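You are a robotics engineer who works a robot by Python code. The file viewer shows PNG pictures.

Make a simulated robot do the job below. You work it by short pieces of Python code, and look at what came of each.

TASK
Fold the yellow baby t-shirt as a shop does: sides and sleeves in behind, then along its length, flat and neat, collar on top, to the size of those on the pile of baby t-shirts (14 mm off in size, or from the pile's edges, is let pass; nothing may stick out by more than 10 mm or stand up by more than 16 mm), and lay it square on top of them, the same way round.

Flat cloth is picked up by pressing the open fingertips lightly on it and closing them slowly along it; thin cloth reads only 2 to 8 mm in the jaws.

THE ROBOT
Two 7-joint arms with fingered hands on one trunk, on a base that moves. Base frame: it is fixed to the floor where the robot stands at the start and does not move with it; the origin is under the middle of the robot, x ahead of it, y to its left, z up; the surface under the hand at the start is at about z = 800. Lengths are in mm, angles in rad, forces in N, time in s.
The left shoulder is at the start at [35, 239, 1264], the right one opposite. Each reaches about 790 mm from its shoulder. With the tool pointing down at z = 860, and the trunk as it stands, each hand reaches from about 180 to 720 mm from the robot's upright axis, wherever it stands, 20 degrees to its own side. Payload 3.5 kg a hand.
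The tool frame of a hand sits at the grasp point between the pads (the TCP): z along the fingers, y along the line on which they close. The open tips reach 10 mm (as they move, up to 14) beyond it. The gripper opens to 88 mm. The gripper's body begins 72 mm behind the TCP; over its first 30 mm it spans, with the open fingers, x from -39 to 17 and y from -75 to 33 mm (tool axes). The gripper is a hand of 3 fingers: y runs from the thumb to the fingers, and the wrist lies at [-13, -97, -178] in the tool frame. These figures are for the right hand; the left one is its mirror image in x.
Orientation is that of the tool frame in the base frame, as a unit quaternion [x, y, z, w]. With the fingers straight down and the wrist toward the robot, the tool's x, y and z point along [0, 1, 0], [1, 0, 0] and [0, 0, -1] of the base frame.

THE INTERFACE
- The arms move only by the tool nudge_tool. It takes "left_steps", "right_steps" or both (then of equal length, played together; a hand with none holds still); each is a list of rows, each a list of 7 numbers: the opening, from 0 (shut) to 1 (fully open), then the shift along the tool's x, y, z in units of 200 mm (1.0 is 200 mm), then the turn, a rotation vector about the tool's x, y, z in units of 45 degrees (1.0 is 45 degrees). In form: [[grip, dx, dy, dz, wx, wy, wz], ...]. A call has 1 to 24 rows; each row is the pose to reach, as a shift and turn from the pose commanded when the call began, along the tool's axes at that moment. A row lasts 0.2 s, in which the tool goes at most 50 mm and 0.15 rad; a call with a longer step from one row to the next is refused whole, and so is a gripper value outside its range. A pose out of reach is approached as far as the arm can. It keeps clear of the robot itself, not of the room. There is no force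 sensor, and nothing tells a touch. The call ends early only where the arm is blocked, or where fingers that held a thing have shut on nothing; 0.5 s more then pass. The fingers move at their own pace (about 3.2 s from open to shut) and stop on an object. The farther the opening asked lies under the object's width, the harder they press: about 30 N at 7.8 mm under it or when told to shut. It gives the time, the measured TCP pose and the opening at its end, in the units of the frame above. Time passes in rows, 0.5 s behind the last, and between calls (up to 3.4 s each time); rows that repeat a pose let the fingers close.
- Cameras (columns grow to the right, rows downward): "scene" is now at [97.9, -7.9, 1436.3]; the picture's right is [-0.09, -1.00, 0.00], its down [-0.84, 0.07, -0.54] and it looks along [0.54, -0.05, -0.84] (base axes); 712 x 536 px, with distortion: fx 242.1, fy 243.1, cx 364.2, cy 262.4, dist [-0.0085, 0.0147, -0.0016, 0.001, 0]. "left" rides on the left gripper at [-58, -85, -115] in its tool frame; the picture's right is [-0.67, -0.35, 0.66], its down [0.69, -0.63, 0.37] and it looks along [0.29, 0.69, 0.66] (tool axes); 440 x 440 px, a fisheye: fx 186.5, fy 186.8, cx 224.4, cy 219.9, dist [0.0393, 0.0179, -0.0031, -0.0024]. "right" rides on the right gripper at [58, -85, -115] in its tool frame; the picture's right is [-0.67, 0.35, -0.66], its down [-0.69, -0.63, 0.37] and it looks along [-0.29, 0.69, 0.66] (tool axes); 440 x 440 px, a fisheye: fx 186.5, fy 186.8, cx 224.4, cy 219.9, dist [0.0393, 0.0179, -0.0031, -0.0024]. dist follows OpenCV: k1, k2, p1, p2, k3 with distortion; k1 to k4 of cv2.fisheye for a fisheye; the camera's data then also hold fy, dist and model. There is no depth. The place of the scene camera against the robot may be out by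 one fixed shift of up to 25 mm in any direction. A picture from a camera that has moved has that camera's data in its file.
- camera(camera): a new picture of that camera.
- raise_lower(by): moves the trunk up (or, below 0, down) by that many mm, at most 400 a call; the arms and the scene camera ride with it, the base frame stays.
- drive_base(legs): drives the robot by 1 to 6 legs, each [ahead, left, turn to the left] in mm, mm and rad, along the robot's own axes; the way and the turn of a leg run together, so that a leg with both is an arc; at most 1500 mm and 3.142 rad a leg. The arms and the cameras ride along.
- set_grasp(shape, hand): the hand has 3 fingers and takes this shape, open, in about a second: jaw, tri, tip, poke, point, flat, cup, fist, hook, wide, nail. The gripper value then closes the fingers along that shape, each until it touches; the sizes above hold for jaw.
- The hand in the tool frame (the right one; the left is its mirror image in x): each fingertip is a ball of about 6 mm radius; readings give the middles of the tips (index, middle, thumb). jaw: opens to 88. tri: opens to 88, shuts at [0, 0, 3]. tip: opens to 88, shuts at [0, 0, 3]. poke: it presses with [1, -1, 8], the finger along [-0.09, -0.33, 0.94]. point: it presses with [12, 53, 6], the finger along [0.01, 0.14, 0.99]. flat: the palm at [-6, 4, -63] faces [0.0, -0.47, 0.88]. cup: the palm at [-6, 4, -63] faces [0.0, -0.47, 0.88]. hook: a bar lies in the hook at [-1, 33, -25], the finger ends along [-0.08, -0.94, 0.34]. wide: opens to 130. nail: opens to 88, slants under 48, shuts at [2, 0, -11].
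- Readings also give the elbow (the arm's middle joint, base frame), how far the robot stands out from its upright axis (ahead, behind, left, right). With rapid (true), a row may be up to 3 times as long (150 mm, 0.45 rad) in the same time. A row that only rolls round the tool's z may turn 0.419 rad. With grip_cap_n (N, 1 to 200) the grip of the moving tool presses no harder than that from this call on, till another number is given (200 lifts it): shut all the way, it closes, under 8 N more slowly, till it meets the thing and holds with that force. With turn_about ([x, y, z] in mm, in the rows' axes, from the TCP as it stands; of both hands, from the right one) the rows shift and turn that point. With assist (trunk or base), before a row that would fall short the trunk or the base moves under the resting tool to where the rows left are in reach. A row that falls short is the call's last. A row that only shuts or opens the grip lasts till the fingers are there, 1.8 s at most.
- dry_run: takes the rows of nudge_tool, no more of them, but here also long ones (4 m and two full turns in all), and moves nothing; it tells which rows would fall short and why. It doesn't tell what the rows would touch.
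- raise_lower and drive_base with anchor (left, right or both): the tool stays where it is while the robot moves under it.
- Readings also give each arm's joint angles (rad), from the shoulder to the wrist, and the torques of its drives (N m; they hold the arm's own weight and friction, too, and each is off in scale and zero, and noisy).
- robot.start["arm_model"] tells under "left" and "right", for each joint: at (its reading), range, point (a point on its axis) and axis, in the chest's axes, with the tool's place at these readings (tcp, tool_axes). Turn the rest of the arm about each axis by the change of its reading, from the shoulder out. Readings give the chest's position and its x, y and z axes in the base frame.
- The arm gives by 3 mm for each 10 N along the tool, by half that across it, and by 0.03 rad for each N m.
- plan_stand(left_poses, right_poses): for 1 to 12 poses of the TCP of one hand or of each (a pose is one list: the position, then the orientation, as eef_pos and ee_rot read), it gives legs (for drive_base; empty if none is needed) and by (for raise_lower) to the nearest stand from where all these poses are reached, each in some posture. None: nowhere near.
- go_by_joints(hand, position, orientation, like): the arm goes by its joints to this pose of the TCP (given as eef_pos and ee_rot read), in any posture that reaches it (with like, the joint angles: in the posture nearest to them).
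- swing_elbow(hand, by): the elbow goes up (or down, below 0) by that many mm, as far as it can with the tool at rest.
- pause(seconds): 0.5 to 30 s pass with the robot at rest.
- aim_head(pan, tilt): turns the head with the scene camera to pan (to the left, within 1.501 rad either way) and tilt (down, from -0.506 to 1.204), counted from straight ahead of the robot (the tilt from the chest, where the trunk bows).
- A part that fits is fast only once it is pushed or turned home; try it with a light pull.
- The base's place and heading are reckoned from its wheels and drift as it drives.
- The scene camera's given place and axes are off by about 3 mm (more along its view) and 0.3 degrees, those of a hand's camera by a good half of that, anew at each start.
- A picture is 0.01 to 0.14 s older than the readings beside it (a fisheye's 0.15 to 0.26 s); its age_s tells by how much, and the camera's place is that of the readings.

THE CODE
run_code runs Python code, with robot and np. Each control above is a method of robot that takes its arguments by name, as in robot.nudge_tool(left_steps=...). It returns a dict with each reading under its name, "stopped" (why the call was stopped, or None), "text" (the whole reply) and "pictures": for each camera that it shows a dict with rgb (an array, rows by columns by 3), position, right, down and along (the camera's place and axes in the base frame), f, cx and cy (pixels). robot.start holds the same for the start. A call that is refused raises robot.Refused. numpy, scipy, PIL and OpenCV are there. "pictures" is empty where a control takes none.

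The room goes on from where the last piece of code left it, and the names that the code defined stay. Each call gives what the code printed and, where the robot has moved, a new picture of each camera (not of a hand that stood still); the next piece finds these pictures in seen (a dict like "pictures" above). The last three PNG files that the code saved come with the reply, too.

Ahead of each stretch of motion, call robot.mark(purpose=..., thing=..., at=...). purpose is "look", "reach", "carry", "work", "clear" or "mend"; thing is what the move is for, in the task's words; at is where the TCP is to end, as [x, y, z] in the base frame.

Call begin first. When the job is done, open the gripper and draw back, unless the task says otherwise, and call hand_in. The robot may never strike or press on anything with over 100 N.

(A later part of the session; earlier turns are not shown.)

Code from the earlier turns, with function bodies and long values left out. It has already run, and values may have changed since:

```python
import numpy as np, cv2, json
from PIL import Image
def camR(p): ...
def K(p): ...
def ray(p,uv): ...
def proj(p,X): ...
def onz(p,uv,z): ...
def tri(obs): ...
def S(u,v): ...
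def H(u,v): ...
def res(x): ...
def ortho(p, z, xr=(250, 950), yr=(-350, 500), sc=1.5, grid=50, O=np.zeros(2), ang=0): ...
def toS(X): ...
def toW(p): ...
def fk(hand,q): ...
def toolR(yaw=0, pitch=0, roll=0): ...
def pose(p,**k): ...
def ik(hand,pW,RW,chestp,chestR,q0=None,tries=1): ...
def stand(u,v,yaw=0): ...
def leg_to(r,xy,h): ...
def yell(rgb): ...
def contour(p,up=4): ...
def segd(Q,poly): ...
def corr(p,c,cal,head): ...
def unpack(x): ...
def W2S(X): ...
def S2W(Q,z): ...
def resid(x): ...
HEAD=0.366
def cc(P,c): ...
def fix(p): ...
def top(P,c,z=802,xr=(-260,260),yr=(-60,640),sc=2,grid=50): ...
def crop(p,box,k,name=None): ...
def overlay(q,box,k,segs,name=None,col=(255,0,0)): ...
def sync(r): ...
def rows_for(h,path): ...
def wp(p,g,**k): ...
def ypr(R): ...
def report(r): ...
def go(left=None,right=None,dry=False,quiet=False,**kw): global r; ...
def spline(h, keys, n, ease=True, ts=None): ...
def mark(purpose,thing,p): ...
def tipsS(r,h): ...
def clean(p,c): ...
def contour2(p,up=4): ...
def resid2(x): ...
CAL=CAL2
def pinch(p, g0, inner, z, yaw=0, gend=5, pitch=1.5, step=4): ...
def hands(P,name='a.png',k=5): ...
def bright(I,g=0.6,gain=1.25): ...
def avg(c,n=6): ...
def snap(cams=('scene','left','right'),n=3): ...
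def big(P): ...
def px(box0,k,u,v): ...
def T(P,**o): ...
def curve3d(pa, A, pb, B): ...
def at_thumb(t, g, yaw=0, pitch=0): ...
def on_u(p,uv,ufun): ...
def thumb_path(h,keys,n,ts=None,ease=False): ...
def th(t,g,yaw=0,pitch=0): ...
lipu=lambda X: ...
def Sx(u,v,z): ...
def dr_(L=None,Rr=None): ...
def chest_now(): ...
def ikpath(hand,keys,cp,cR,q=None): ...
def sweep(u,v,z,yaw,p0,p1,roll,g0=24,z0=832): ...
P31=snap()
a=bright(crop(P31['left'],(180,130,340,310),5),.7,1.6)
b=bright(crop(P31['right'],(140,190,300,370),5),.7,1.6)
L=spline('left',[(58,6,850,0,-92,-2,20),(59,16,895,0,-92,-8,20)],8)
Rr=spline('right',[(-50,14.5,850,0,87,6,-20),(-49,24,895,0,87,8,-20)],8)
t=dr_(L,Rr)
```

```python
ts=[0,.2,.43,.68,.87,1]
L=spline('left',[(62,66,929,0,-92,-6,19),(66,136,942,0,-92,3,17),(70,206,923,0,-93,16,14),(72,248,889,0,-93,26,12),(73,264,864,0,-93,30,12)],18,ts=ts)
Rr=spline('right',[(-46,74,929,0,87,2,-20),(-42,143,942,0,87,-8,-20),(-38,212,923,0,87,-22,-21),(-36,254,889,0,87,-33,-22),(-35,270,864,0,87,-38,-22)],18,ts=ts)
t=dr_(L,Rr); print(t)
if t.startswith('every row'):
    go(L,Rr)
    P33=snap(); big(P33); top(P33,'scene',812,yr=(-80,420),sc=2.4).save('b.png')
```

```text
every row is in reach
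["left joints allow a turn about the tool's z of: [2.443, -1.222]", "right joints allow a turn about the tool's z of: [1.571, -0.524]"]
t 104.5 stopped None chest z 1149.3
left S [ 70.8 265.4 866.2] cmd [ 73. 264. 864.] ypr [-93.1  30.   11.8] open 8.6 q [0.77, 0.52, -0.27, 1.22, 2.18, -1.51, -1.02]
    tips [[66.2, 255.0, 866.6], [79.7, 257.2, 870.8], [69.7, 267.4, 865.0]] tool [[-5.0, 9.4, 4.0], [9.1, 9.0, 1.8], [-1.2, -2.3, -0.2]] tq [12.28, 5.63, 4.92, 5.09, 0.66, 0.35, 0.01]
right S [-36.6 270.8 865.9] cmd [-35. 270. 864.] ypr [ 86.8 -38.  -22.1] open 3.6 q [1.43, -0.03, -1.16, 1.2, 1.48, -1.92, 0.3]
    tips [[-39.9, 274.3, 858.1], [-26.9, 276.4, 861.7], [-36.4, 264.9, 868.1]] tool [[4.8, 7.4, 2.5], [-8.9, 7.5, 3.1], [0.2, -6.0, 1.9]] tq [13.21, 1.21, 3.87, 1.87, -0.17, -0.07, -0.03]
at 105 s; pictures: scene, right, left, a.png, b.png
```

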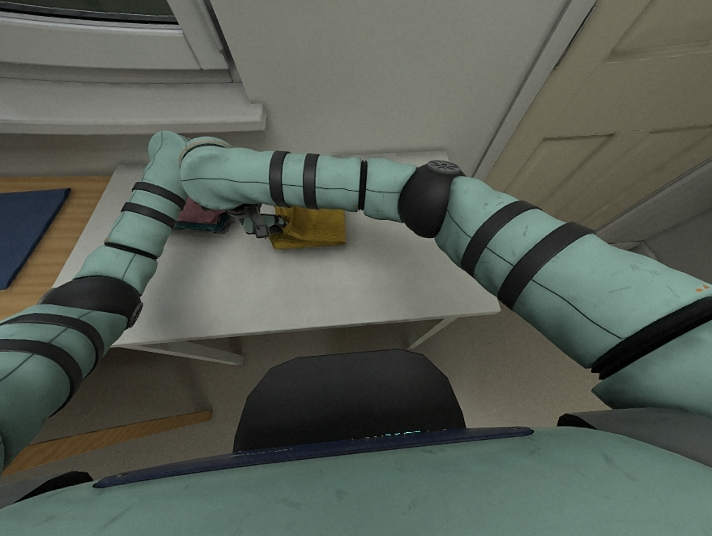

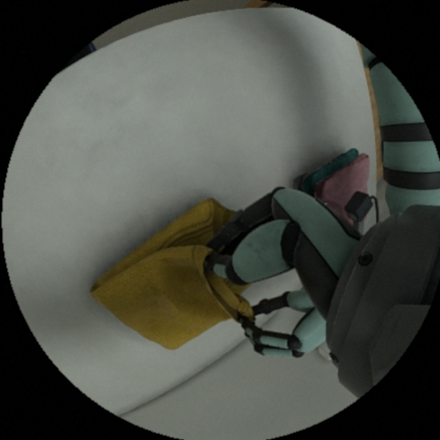

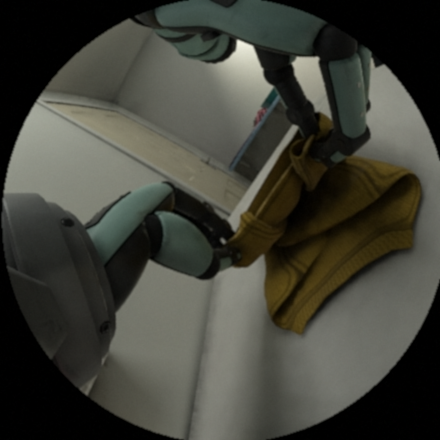

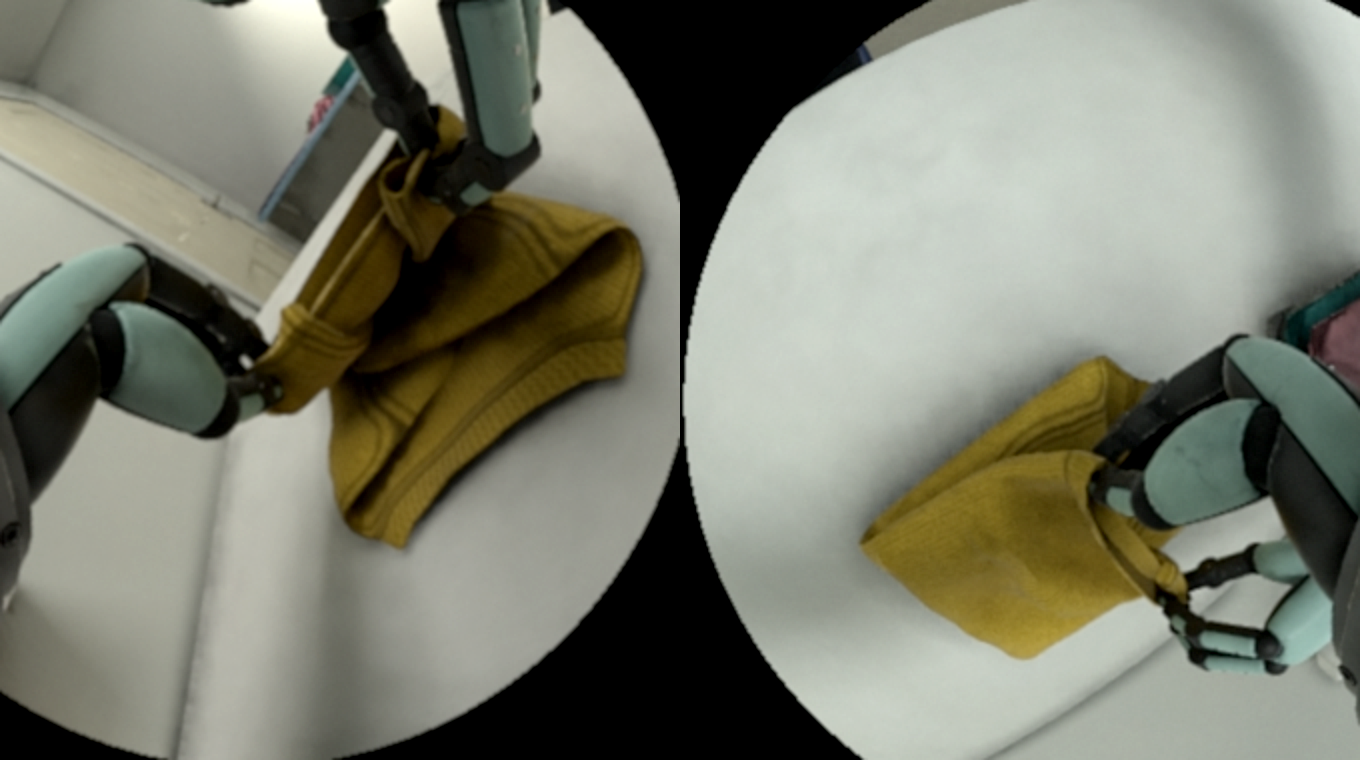

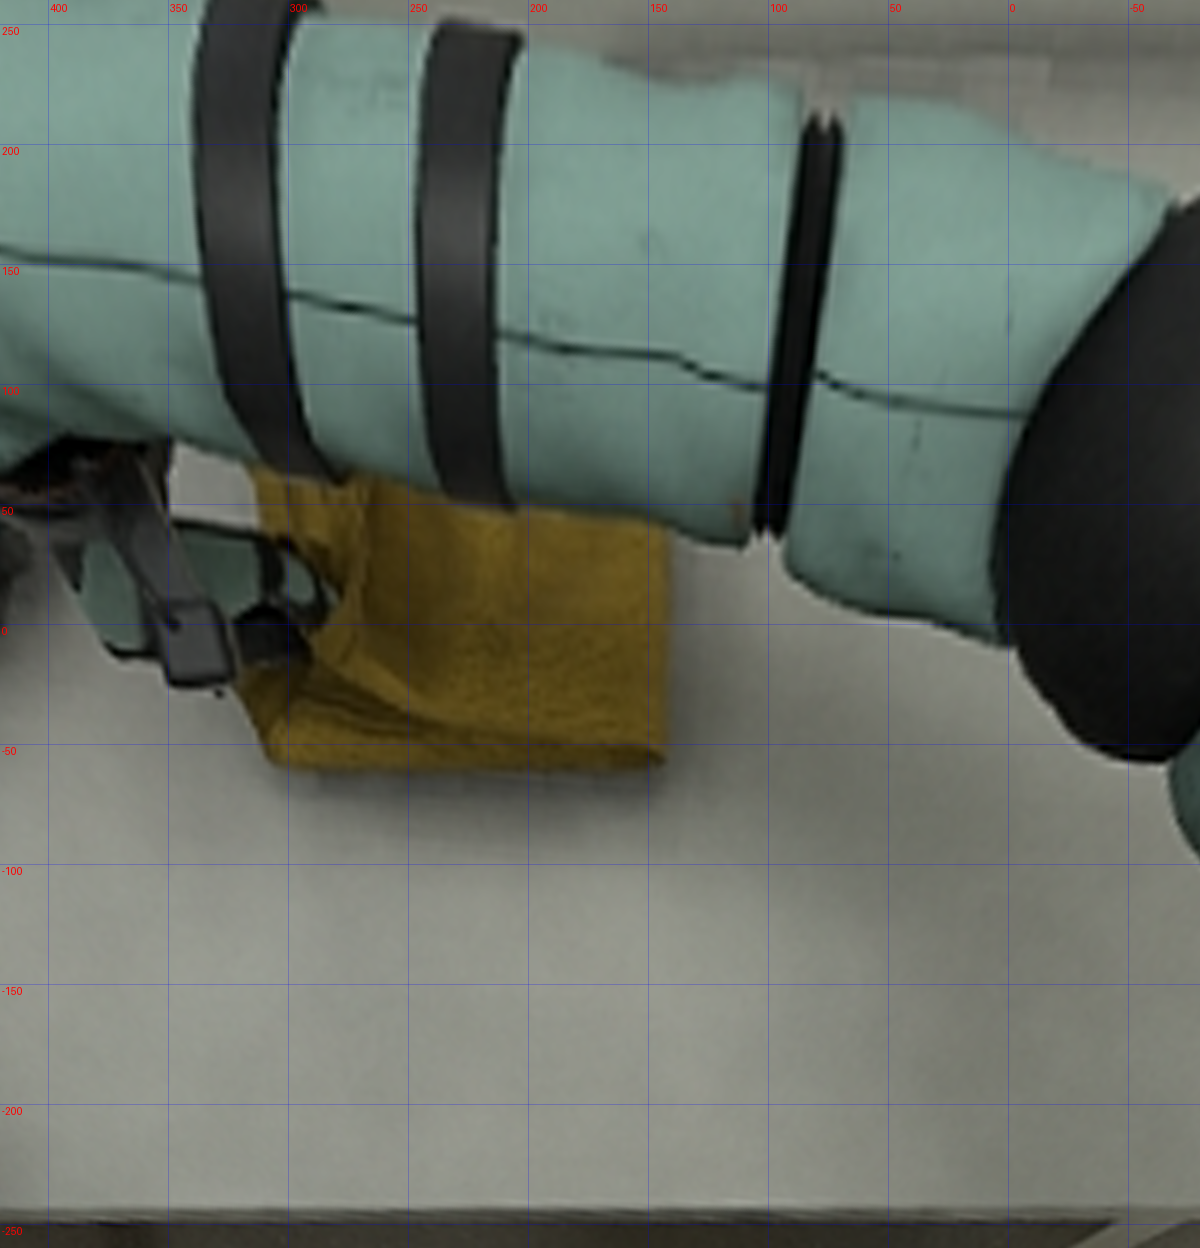

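```python
a=top(P33,'right',812,xr=(-100,130),yr=(100,380),sc=3,grid=20); b=top(P33,'left',803,xr=(-100,130),yr=(100,380),sc=3,grid=20)
bright(Image.fromarray(np.hstack([a,b])),.8,1.5).save('a.png')
print('near fold corner',T(P33,scene=proj(cc(P33,'scene'),[toW([-57,143,812])])[0],right=np.array([(861-680)/2,20+543/2])))
print('near shoulder',T(P33,scene=proj(cc(P33,'scene'),[toW([-52,309,812])])[0],right=np.array([(1103-680)/2,20+357/2]),left=np.array([100+636/2,60+235/2])))
```

```text
near fold corner (array([-60.4, 142.9, 817.9]), [array([ 0. , -0.1]), array([-0.1, -0.1])])
near shoulder (array([-53.8, 307.8, 809.1]), [array([0.9, 1.3]), array([3.1, 0.5]), array([-1.5, -0.4])])
at 105 s; pictures: a.png
```

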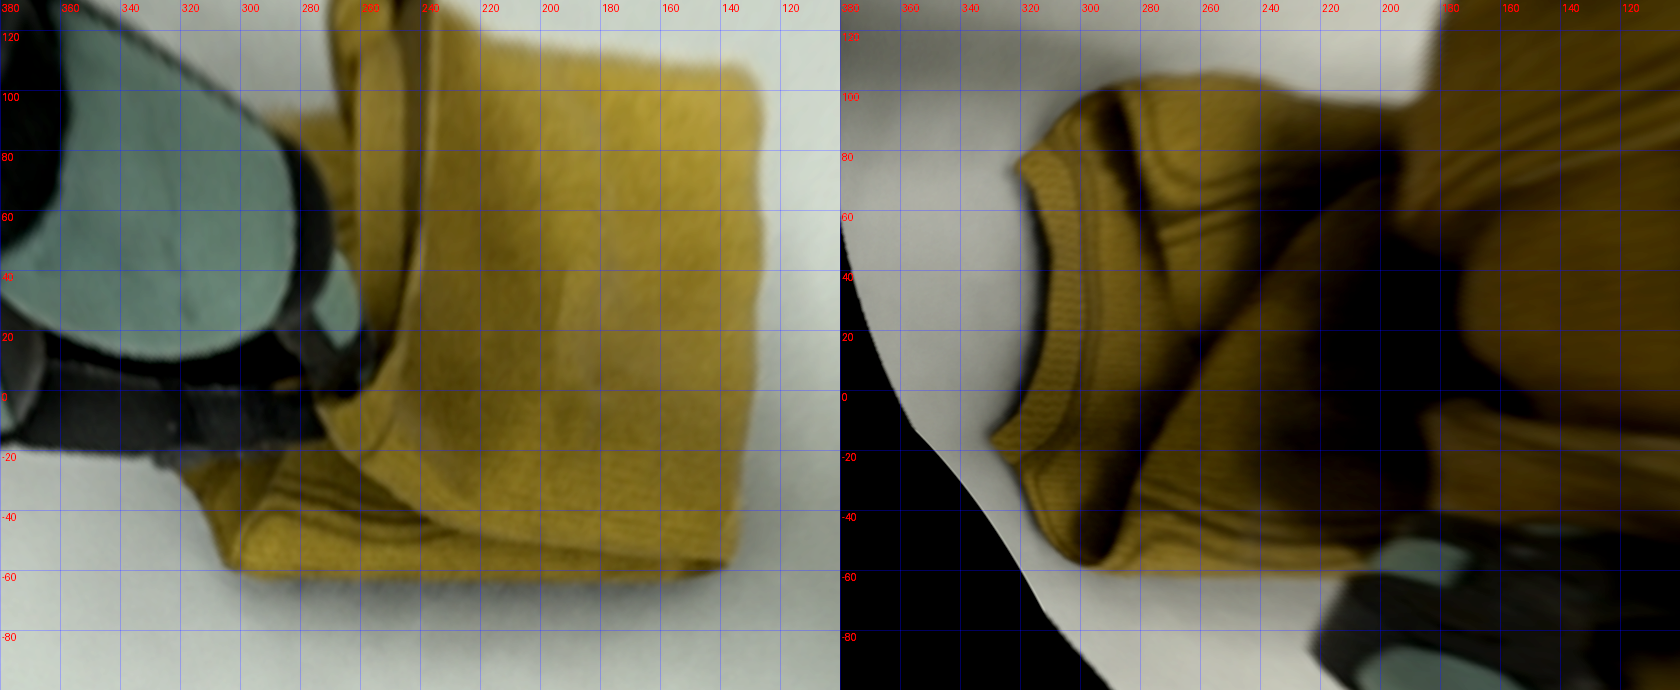

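```python
L=spline('left',[(73.5,281,850,0,-93,32,12),(74,290,837,0,-93,34,12)],6)
Rr=spline('right',[(-34.5,287,850,0,87,-41,-22),(-34,296,837,0,87,-43,-22)],6)
L+=[wp([74,290,837],17,yaw=-93,pitch=34,roll=12)]*3
Rr+=[wp([-34,296,837],17,yaw=87,pitch=-43,roll=-22)]*3
for dv,dz,k in [(6,4,0),(14,10,0),(22,19,2),(27,31,6),(28,46,12),(24,62,19)]:
    L.append(wp([74-dz*.1,290+dv,837+dz],17,yaw=-93,pitch=34-k,roll=12)); Rr.append(wp([-34-dz*.2,296+dv,837+dz],17,yaw=87,pitch=-43+k,roll=-22))
t=dr_(L,Rr); print(t)
if t.startswith('every row'):
    go(L[:6],Rr[:6],quiet=True)
    mark("clear","hem of the yellow baby t-shirt",[68,314,899])
    go(L[6:],Rr[6:])
    P34=snap(); big(P34); top(P34,'scene',820,yr=(-80,420),sc=2.4).save('b.png')
```

```text
right hand would fall short: row 11, 12 (row 11: the arm would meet the robot's body; short by 13.0 mm and 0.0 rad; another posture of the arm reaches the last pose; with assist the robot looks for a place from which the rows are in reach)
at 105 s; pictures: scene
```

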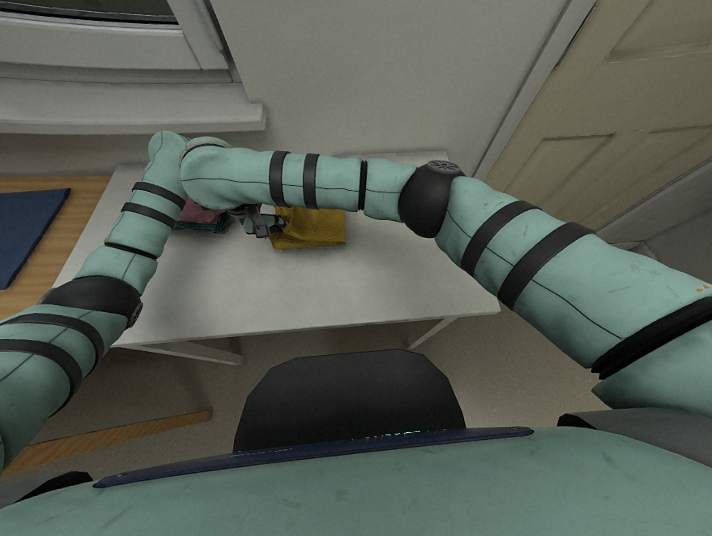

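```python
Rr=spline('right',[(-34.5,287,850,0,87,-39,-22),(-34,296,837,0,87,-40,-22)],6)
Rr+=[wp([-34,296,837],17,yaw=87,pitch=-40,roll=-22)]*3
for dv,dz,k in [(6,4,3),(14,10,7),(22,19,12),(27,31,17),(28,46,22),(24,62,27)]:
    Rr.append(wp([-34-dz*.2,296+dv,837+dz],17,yaw=87,pitch=-40+k,roll=-22))
t=dr_(L,Rr); print(t)
if t.startswith('every row'):
    go(L[:6],Rr[:6],quiet=True)
    mark("clear","hem of the yellow baby t-shirt",[68,314,899])
    go(L[6:],Rr[6:])
    P34=snap(); big(P34); top(P34,'scene',820,yr=(-80,420),sc=2.4).save('b.png')
```

```text
every row is in reach
["left joints allow a turn about the tool's z of: [2.094, -1.222]", "right joints allow a turn about the tool's z of: [1.047, -0.175]"]
["left joints allow a turn about the tool's z of: [3.142, -1.396]", "right joints allow a turn about the tool's z of: [1.745, -1.047]"]
t 109.6 stopped None chest z 1148.6
left S [ 66.1 313.9 901.1] cmd [ 67.8 314.  899. ] ypr [-93.1  15.1  12. ] open 15.2 q [0.83, 0.71, -0.34, 1.4, 2.11, -1.58, -0.79]
    tips [[61.4, 298.9, 899.4], [74.9, 298.8, 903.0], [67.2, 328.5, 894.0]] tool [[-5.0, 14.2, 4.6], [9.0, 14.6, 3.9], [-0.3, -16.0, 3.0]] tq [12.23, 6.34, 5.96, 4.09, 0.53, 0.37, -0.03]
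right S [-48.1 320.8 900.7] cmd [-46.4 320.  899. ] ypr [ 87.  -13.3 -22.3] open 18.5 q [1.6, 0.17, -1.35, 1.46, 1.4, -1.3, 0.38]
    tips [[-50.5, 334.1, 891.7], [-37.7, 334.1, 898.0], [-48.2, 304.8, 902.5]] tool [[5.0, 14.9, 4.2], [-9.2, 14.1, 3.2], [0.0, -15.9, 2.1]] tq [13.93, 2.54, 5.03, 0.05, -0.18, 0.04, -0.03]
at 110 s; pictures: scene, right, left, a.png, b.png
```

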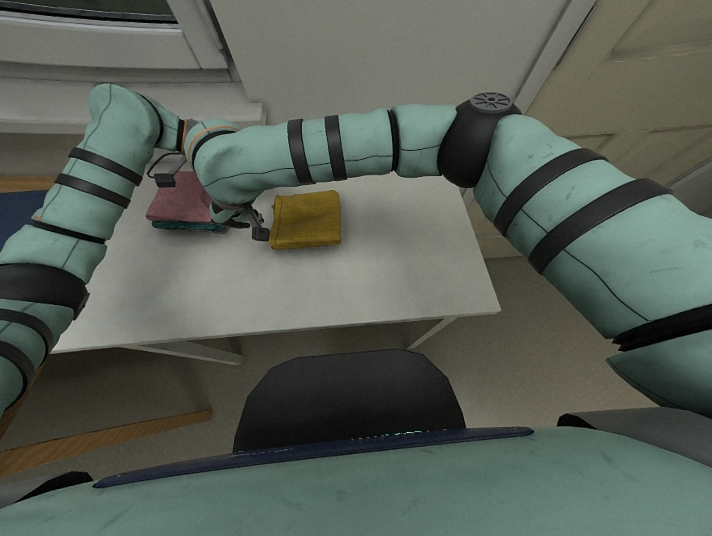

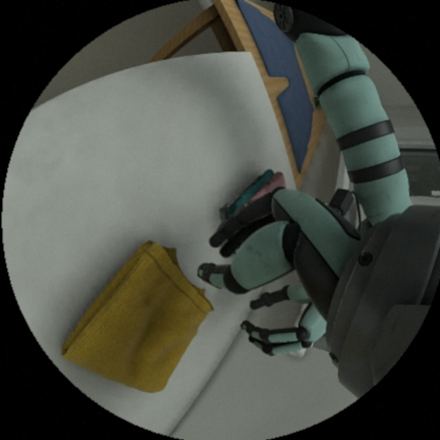

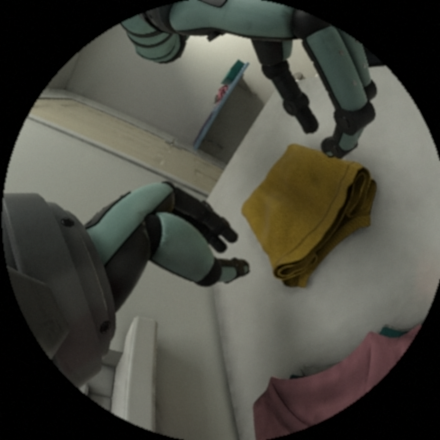

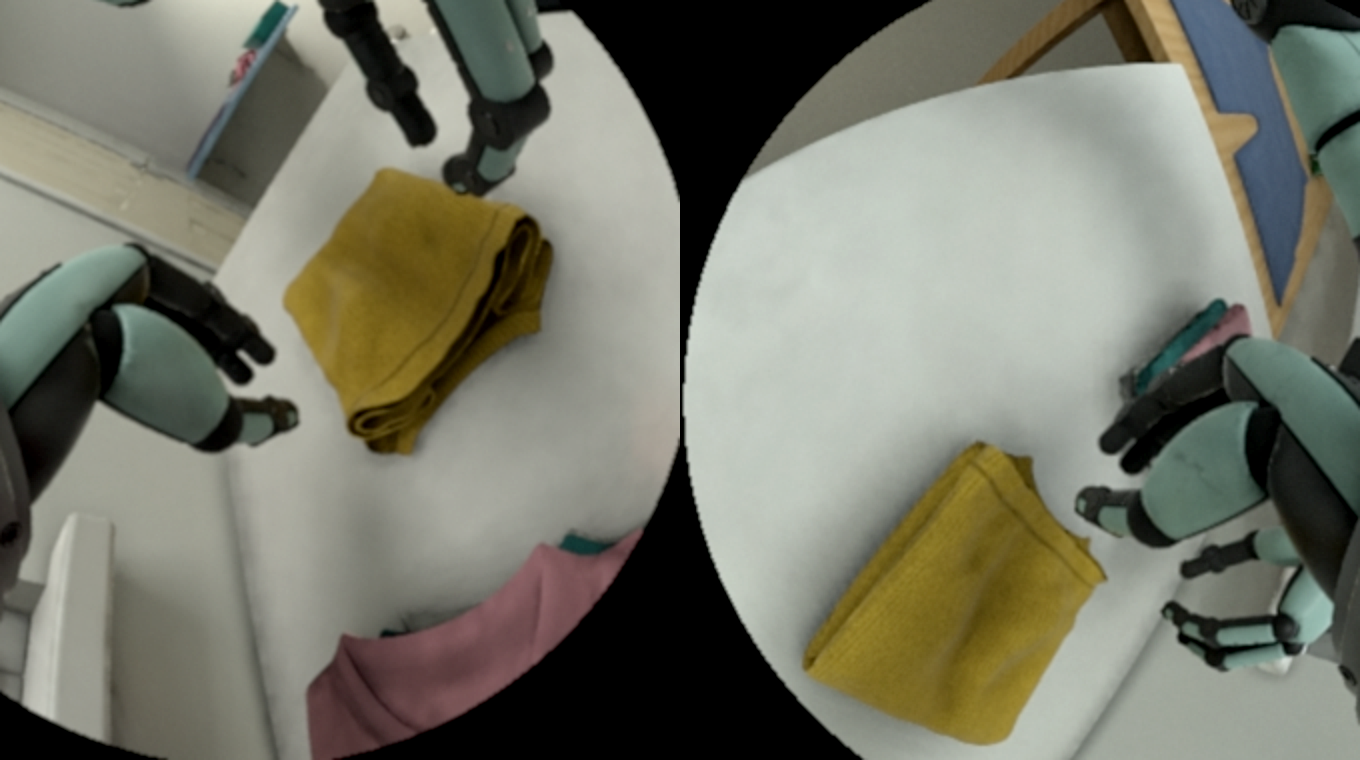

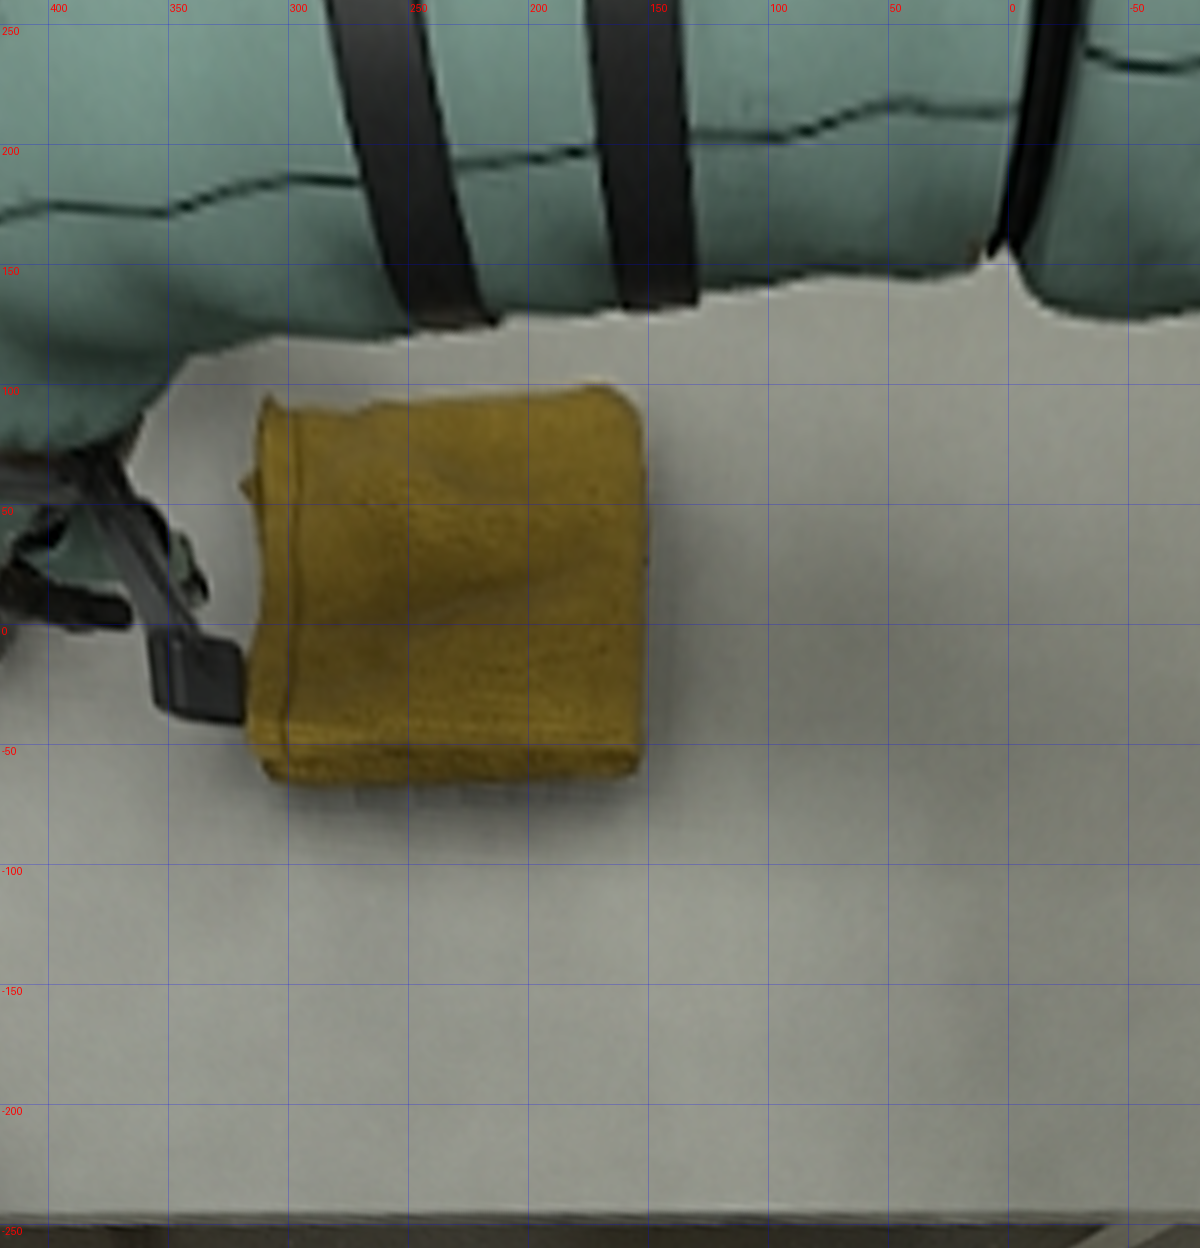

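```python
P34=snap(n=6)
bright(crop(P34['scene'],(255,175,355,260),12),.85,1.6).save('a.png')
bright(crop(P34['left'],(230,130,390,300),7),.8,1.7).save('b.png')
bright(crop(P34['right'],(50,230,225,400),7),.8,1.7).save('c.png')
```

```text
at 110 s; pictures: a.png, b.png, c.png
```

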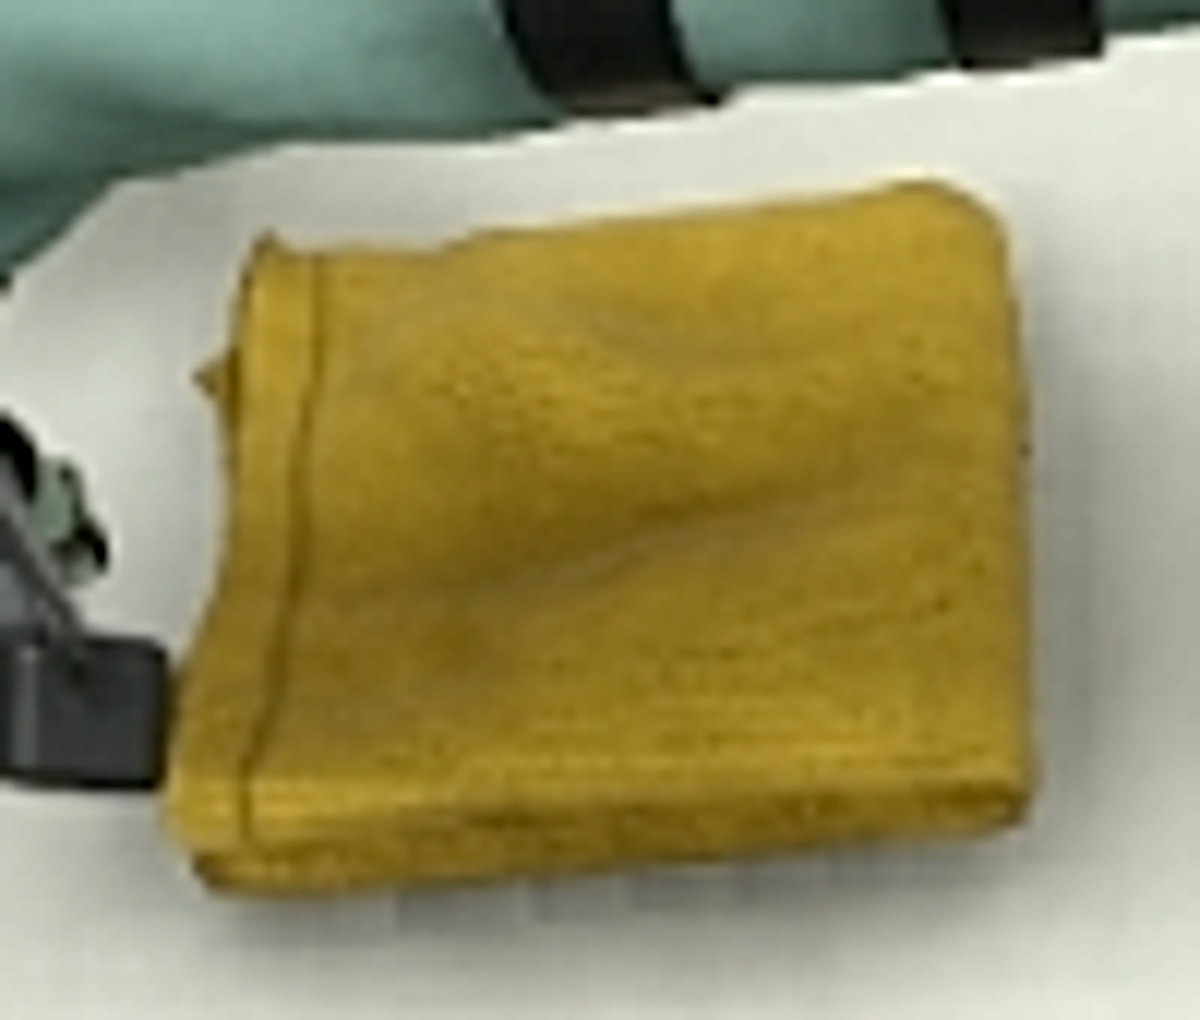

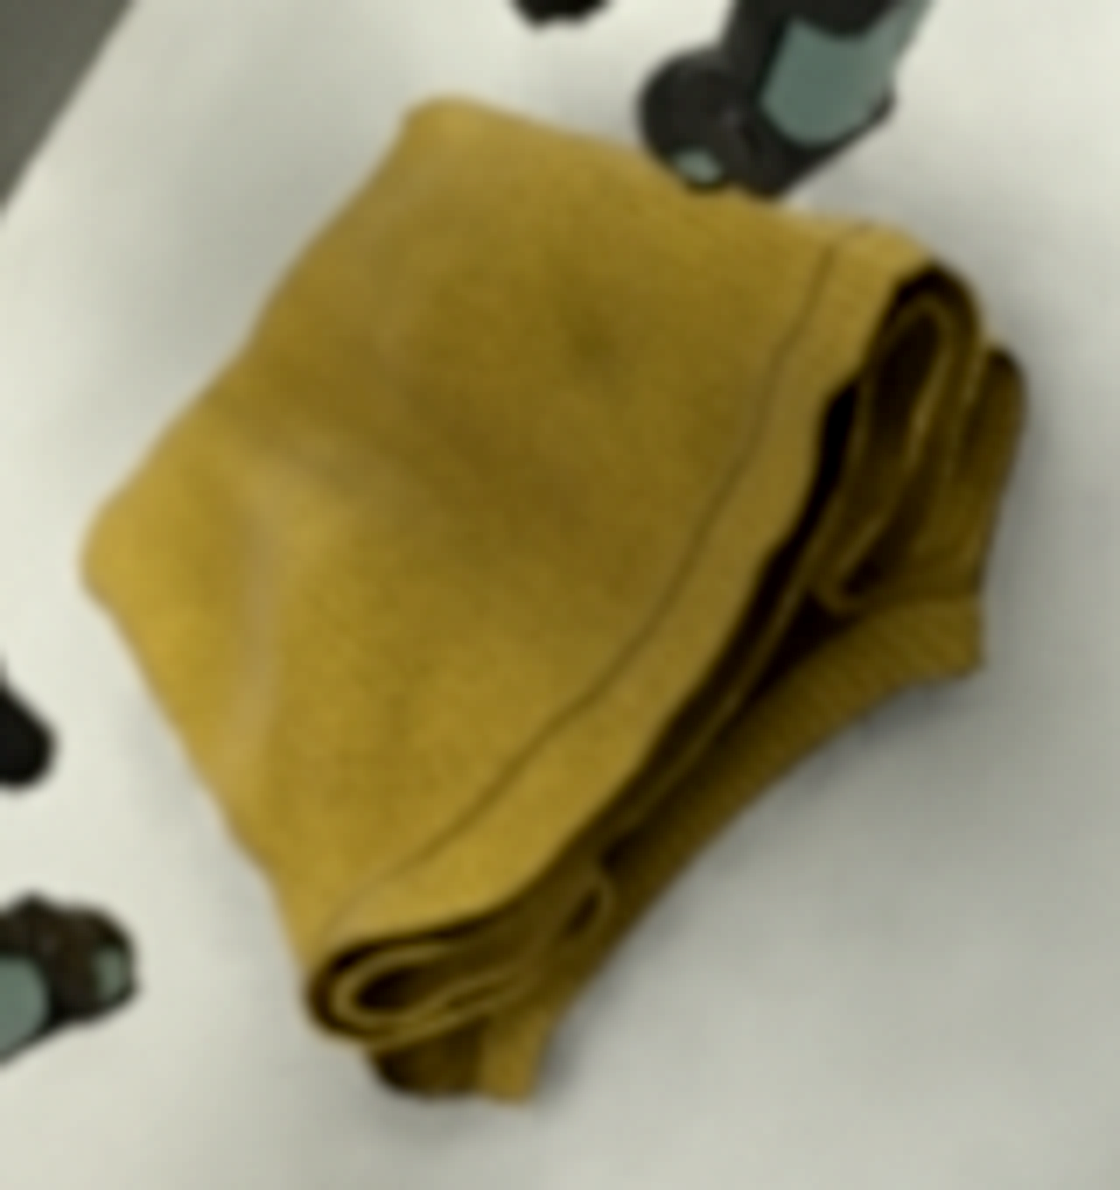

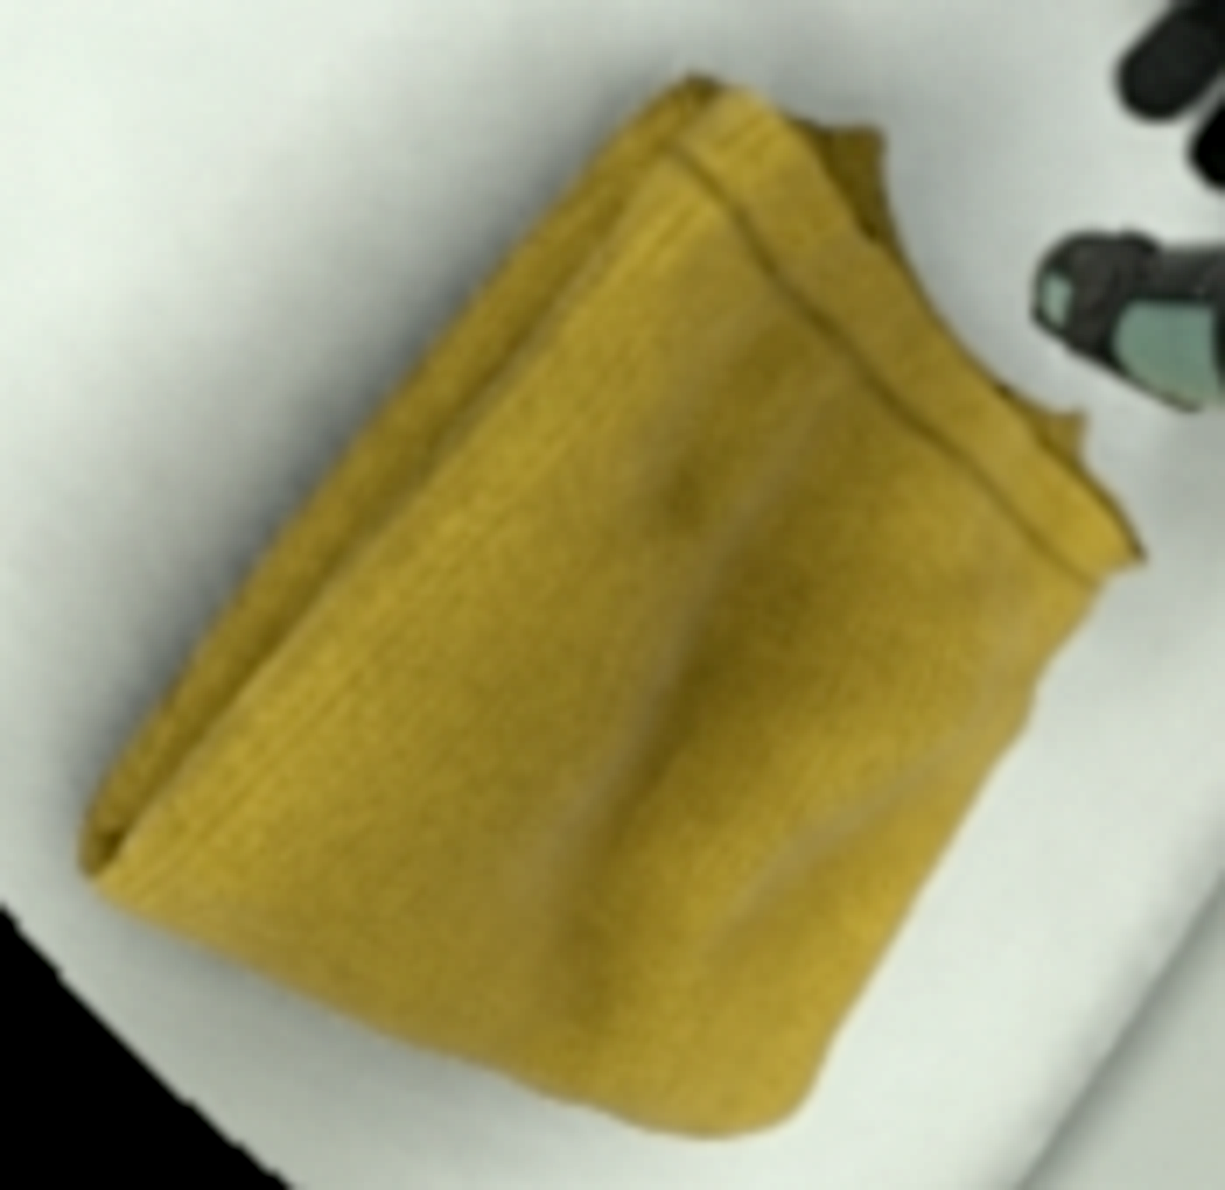

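```python
sb,lb,rb=(255,175),(230,130),(50,230)
s_,l_,r_=[cc(P34,c) for c in ('scene','left','right')]
print('far collar tip',T(P34,scene=px(sb,12,196,378),left=px(lb,7,530,1100),right=px(rb,7,1085,412)))
print('near collar tip',T(P34,left=px(lb,7,982,668),right=px(rb,7,882,130)))
print('far hem corner',T(P34,scene=px(sb,12,268,232),left=px(lb,7,308,1005),right=px(rb,7,1147,560)))
print('near fold corner',T(P34,scene=px(sb,12,1032,790),right=px(rb,7,88,872)))
print('near shoulder',T(P34,scene=px(sb,12,200,875),left=px(lb,7,1010,355),right=px(rb,7,695,75)))
print('dimple',T(P34,left=px(lb,7,595,345),right=px(rb,7,683,497)))
print('stitch\n',curve3d(r_,[px(rb,7,*p) for p in [(680,152),(780,280),(880,385),(970,470),(1090,582)]],l_,[px(lb,7,*p) for p in [(870,228),(835,245),(790,335),(730,470),(640,640),(540,745),(420,860),(335,920)]]))
print('far side silhouette\n',curve3d(s_,[px(sb,12,*p) for p in [(450,243),(650,215),(920,182)]],l_,[px(lb,7,*p) for p in [(310,960),(265,870),(180,740),(85,570)]]))
print('far top corner',T(P34,scene=px(sb,12,960,195),left=px(lb,7,85,555),right=px(rb,7,770,1125)))
print('near top corner',T(P34,scene=px(sb,12,1015,755),left=px(lb,7,440,102),right=px(rb,7,130,895)))
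```

```text
far collar tip (array([ 73.5, 325.4, 800.5]), [array([0.8, 0.2]), array([ 1.3, -0.1]), array([1.4, 0. ])])
near collar tip (array([-18.7, 331.6, 799.3]), [array([ 0.7, -0.1]), array([0.1, 0.5])])
far hem corner (array([ 84.5, 302.7, 830.1]), [array([0.6, 0.4]), array([1., 0.]), array([1.5, 0.3])])
near fold corner (array([-56.8, 153.4, 819.6]), [array([-0.1,  0.9]), array([1.4, 1.5])])
near shoulder (array([-57. , 311. , 809.2]), [array([0.9, 0.8]), array([ 1.1, -0.8]), array([2.7, 1.1])])
dimple (array([-22.3, 256.2, 827.5]), [array([ 0.6, -0.1]), array([0.3, 0.6])])
stitch
 [[-59.9 293.9 827.9   2.8]
 [-35.8 292.5 829.6   0.1]
 [  1.2 293.1 819.9   0. ]
 [ 32.3 292.8 819.5   0.1]
 [ 73.8 290.4 826.2   0. ]]
far side silhouette
 [[ 83.9 267.8 826.2   0. ]
 [ 86.  226.  828.7   0. ]
 [ 82.3 168.9 837.7   0. ]]
far top corner (array([ 81. , 160. , 834.5]), [array([0.4, 0.1]), array([ 0.7, -0.3]), array([1.3, 0.1])])
near top corner (array([-52. , 156.2, 823.4]), [array([-0.1,  1.2]), array([-0.9,  0.1]), array([1.3, 0.6])])
at 110 s; pictures: none, as the robot has not moved
```

```python
P35=snap()
big(P35)
I=top(P35,'scene',z=820,xr=(-260,260),yr=(60,700),sc=2)
I=I if isinstance(I,Image.Image) else Image.fromarray(I)
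I.save('b.png')
Image.fromarray(P35['scene']['rgb']).resize((1424,1072),Image.BICUBIC).save('c.png')
print(CAL,HEAD)
```

```text
{'scene': array([ 0.1,  0.1,  1.2,  0. , -0. ,  0. ]), 'left': array([ 1.1,  4.2, -0.2,  0. ,  0. , -0. ]), 'right': array([ 0.2, -2.6, -2.6, -0. ,  0. , -0. ]), 'off': array([ -4.6,  -8.8, -17.2])} 0.366
at 110 s; pictures: a.png, b.png, c.png
```

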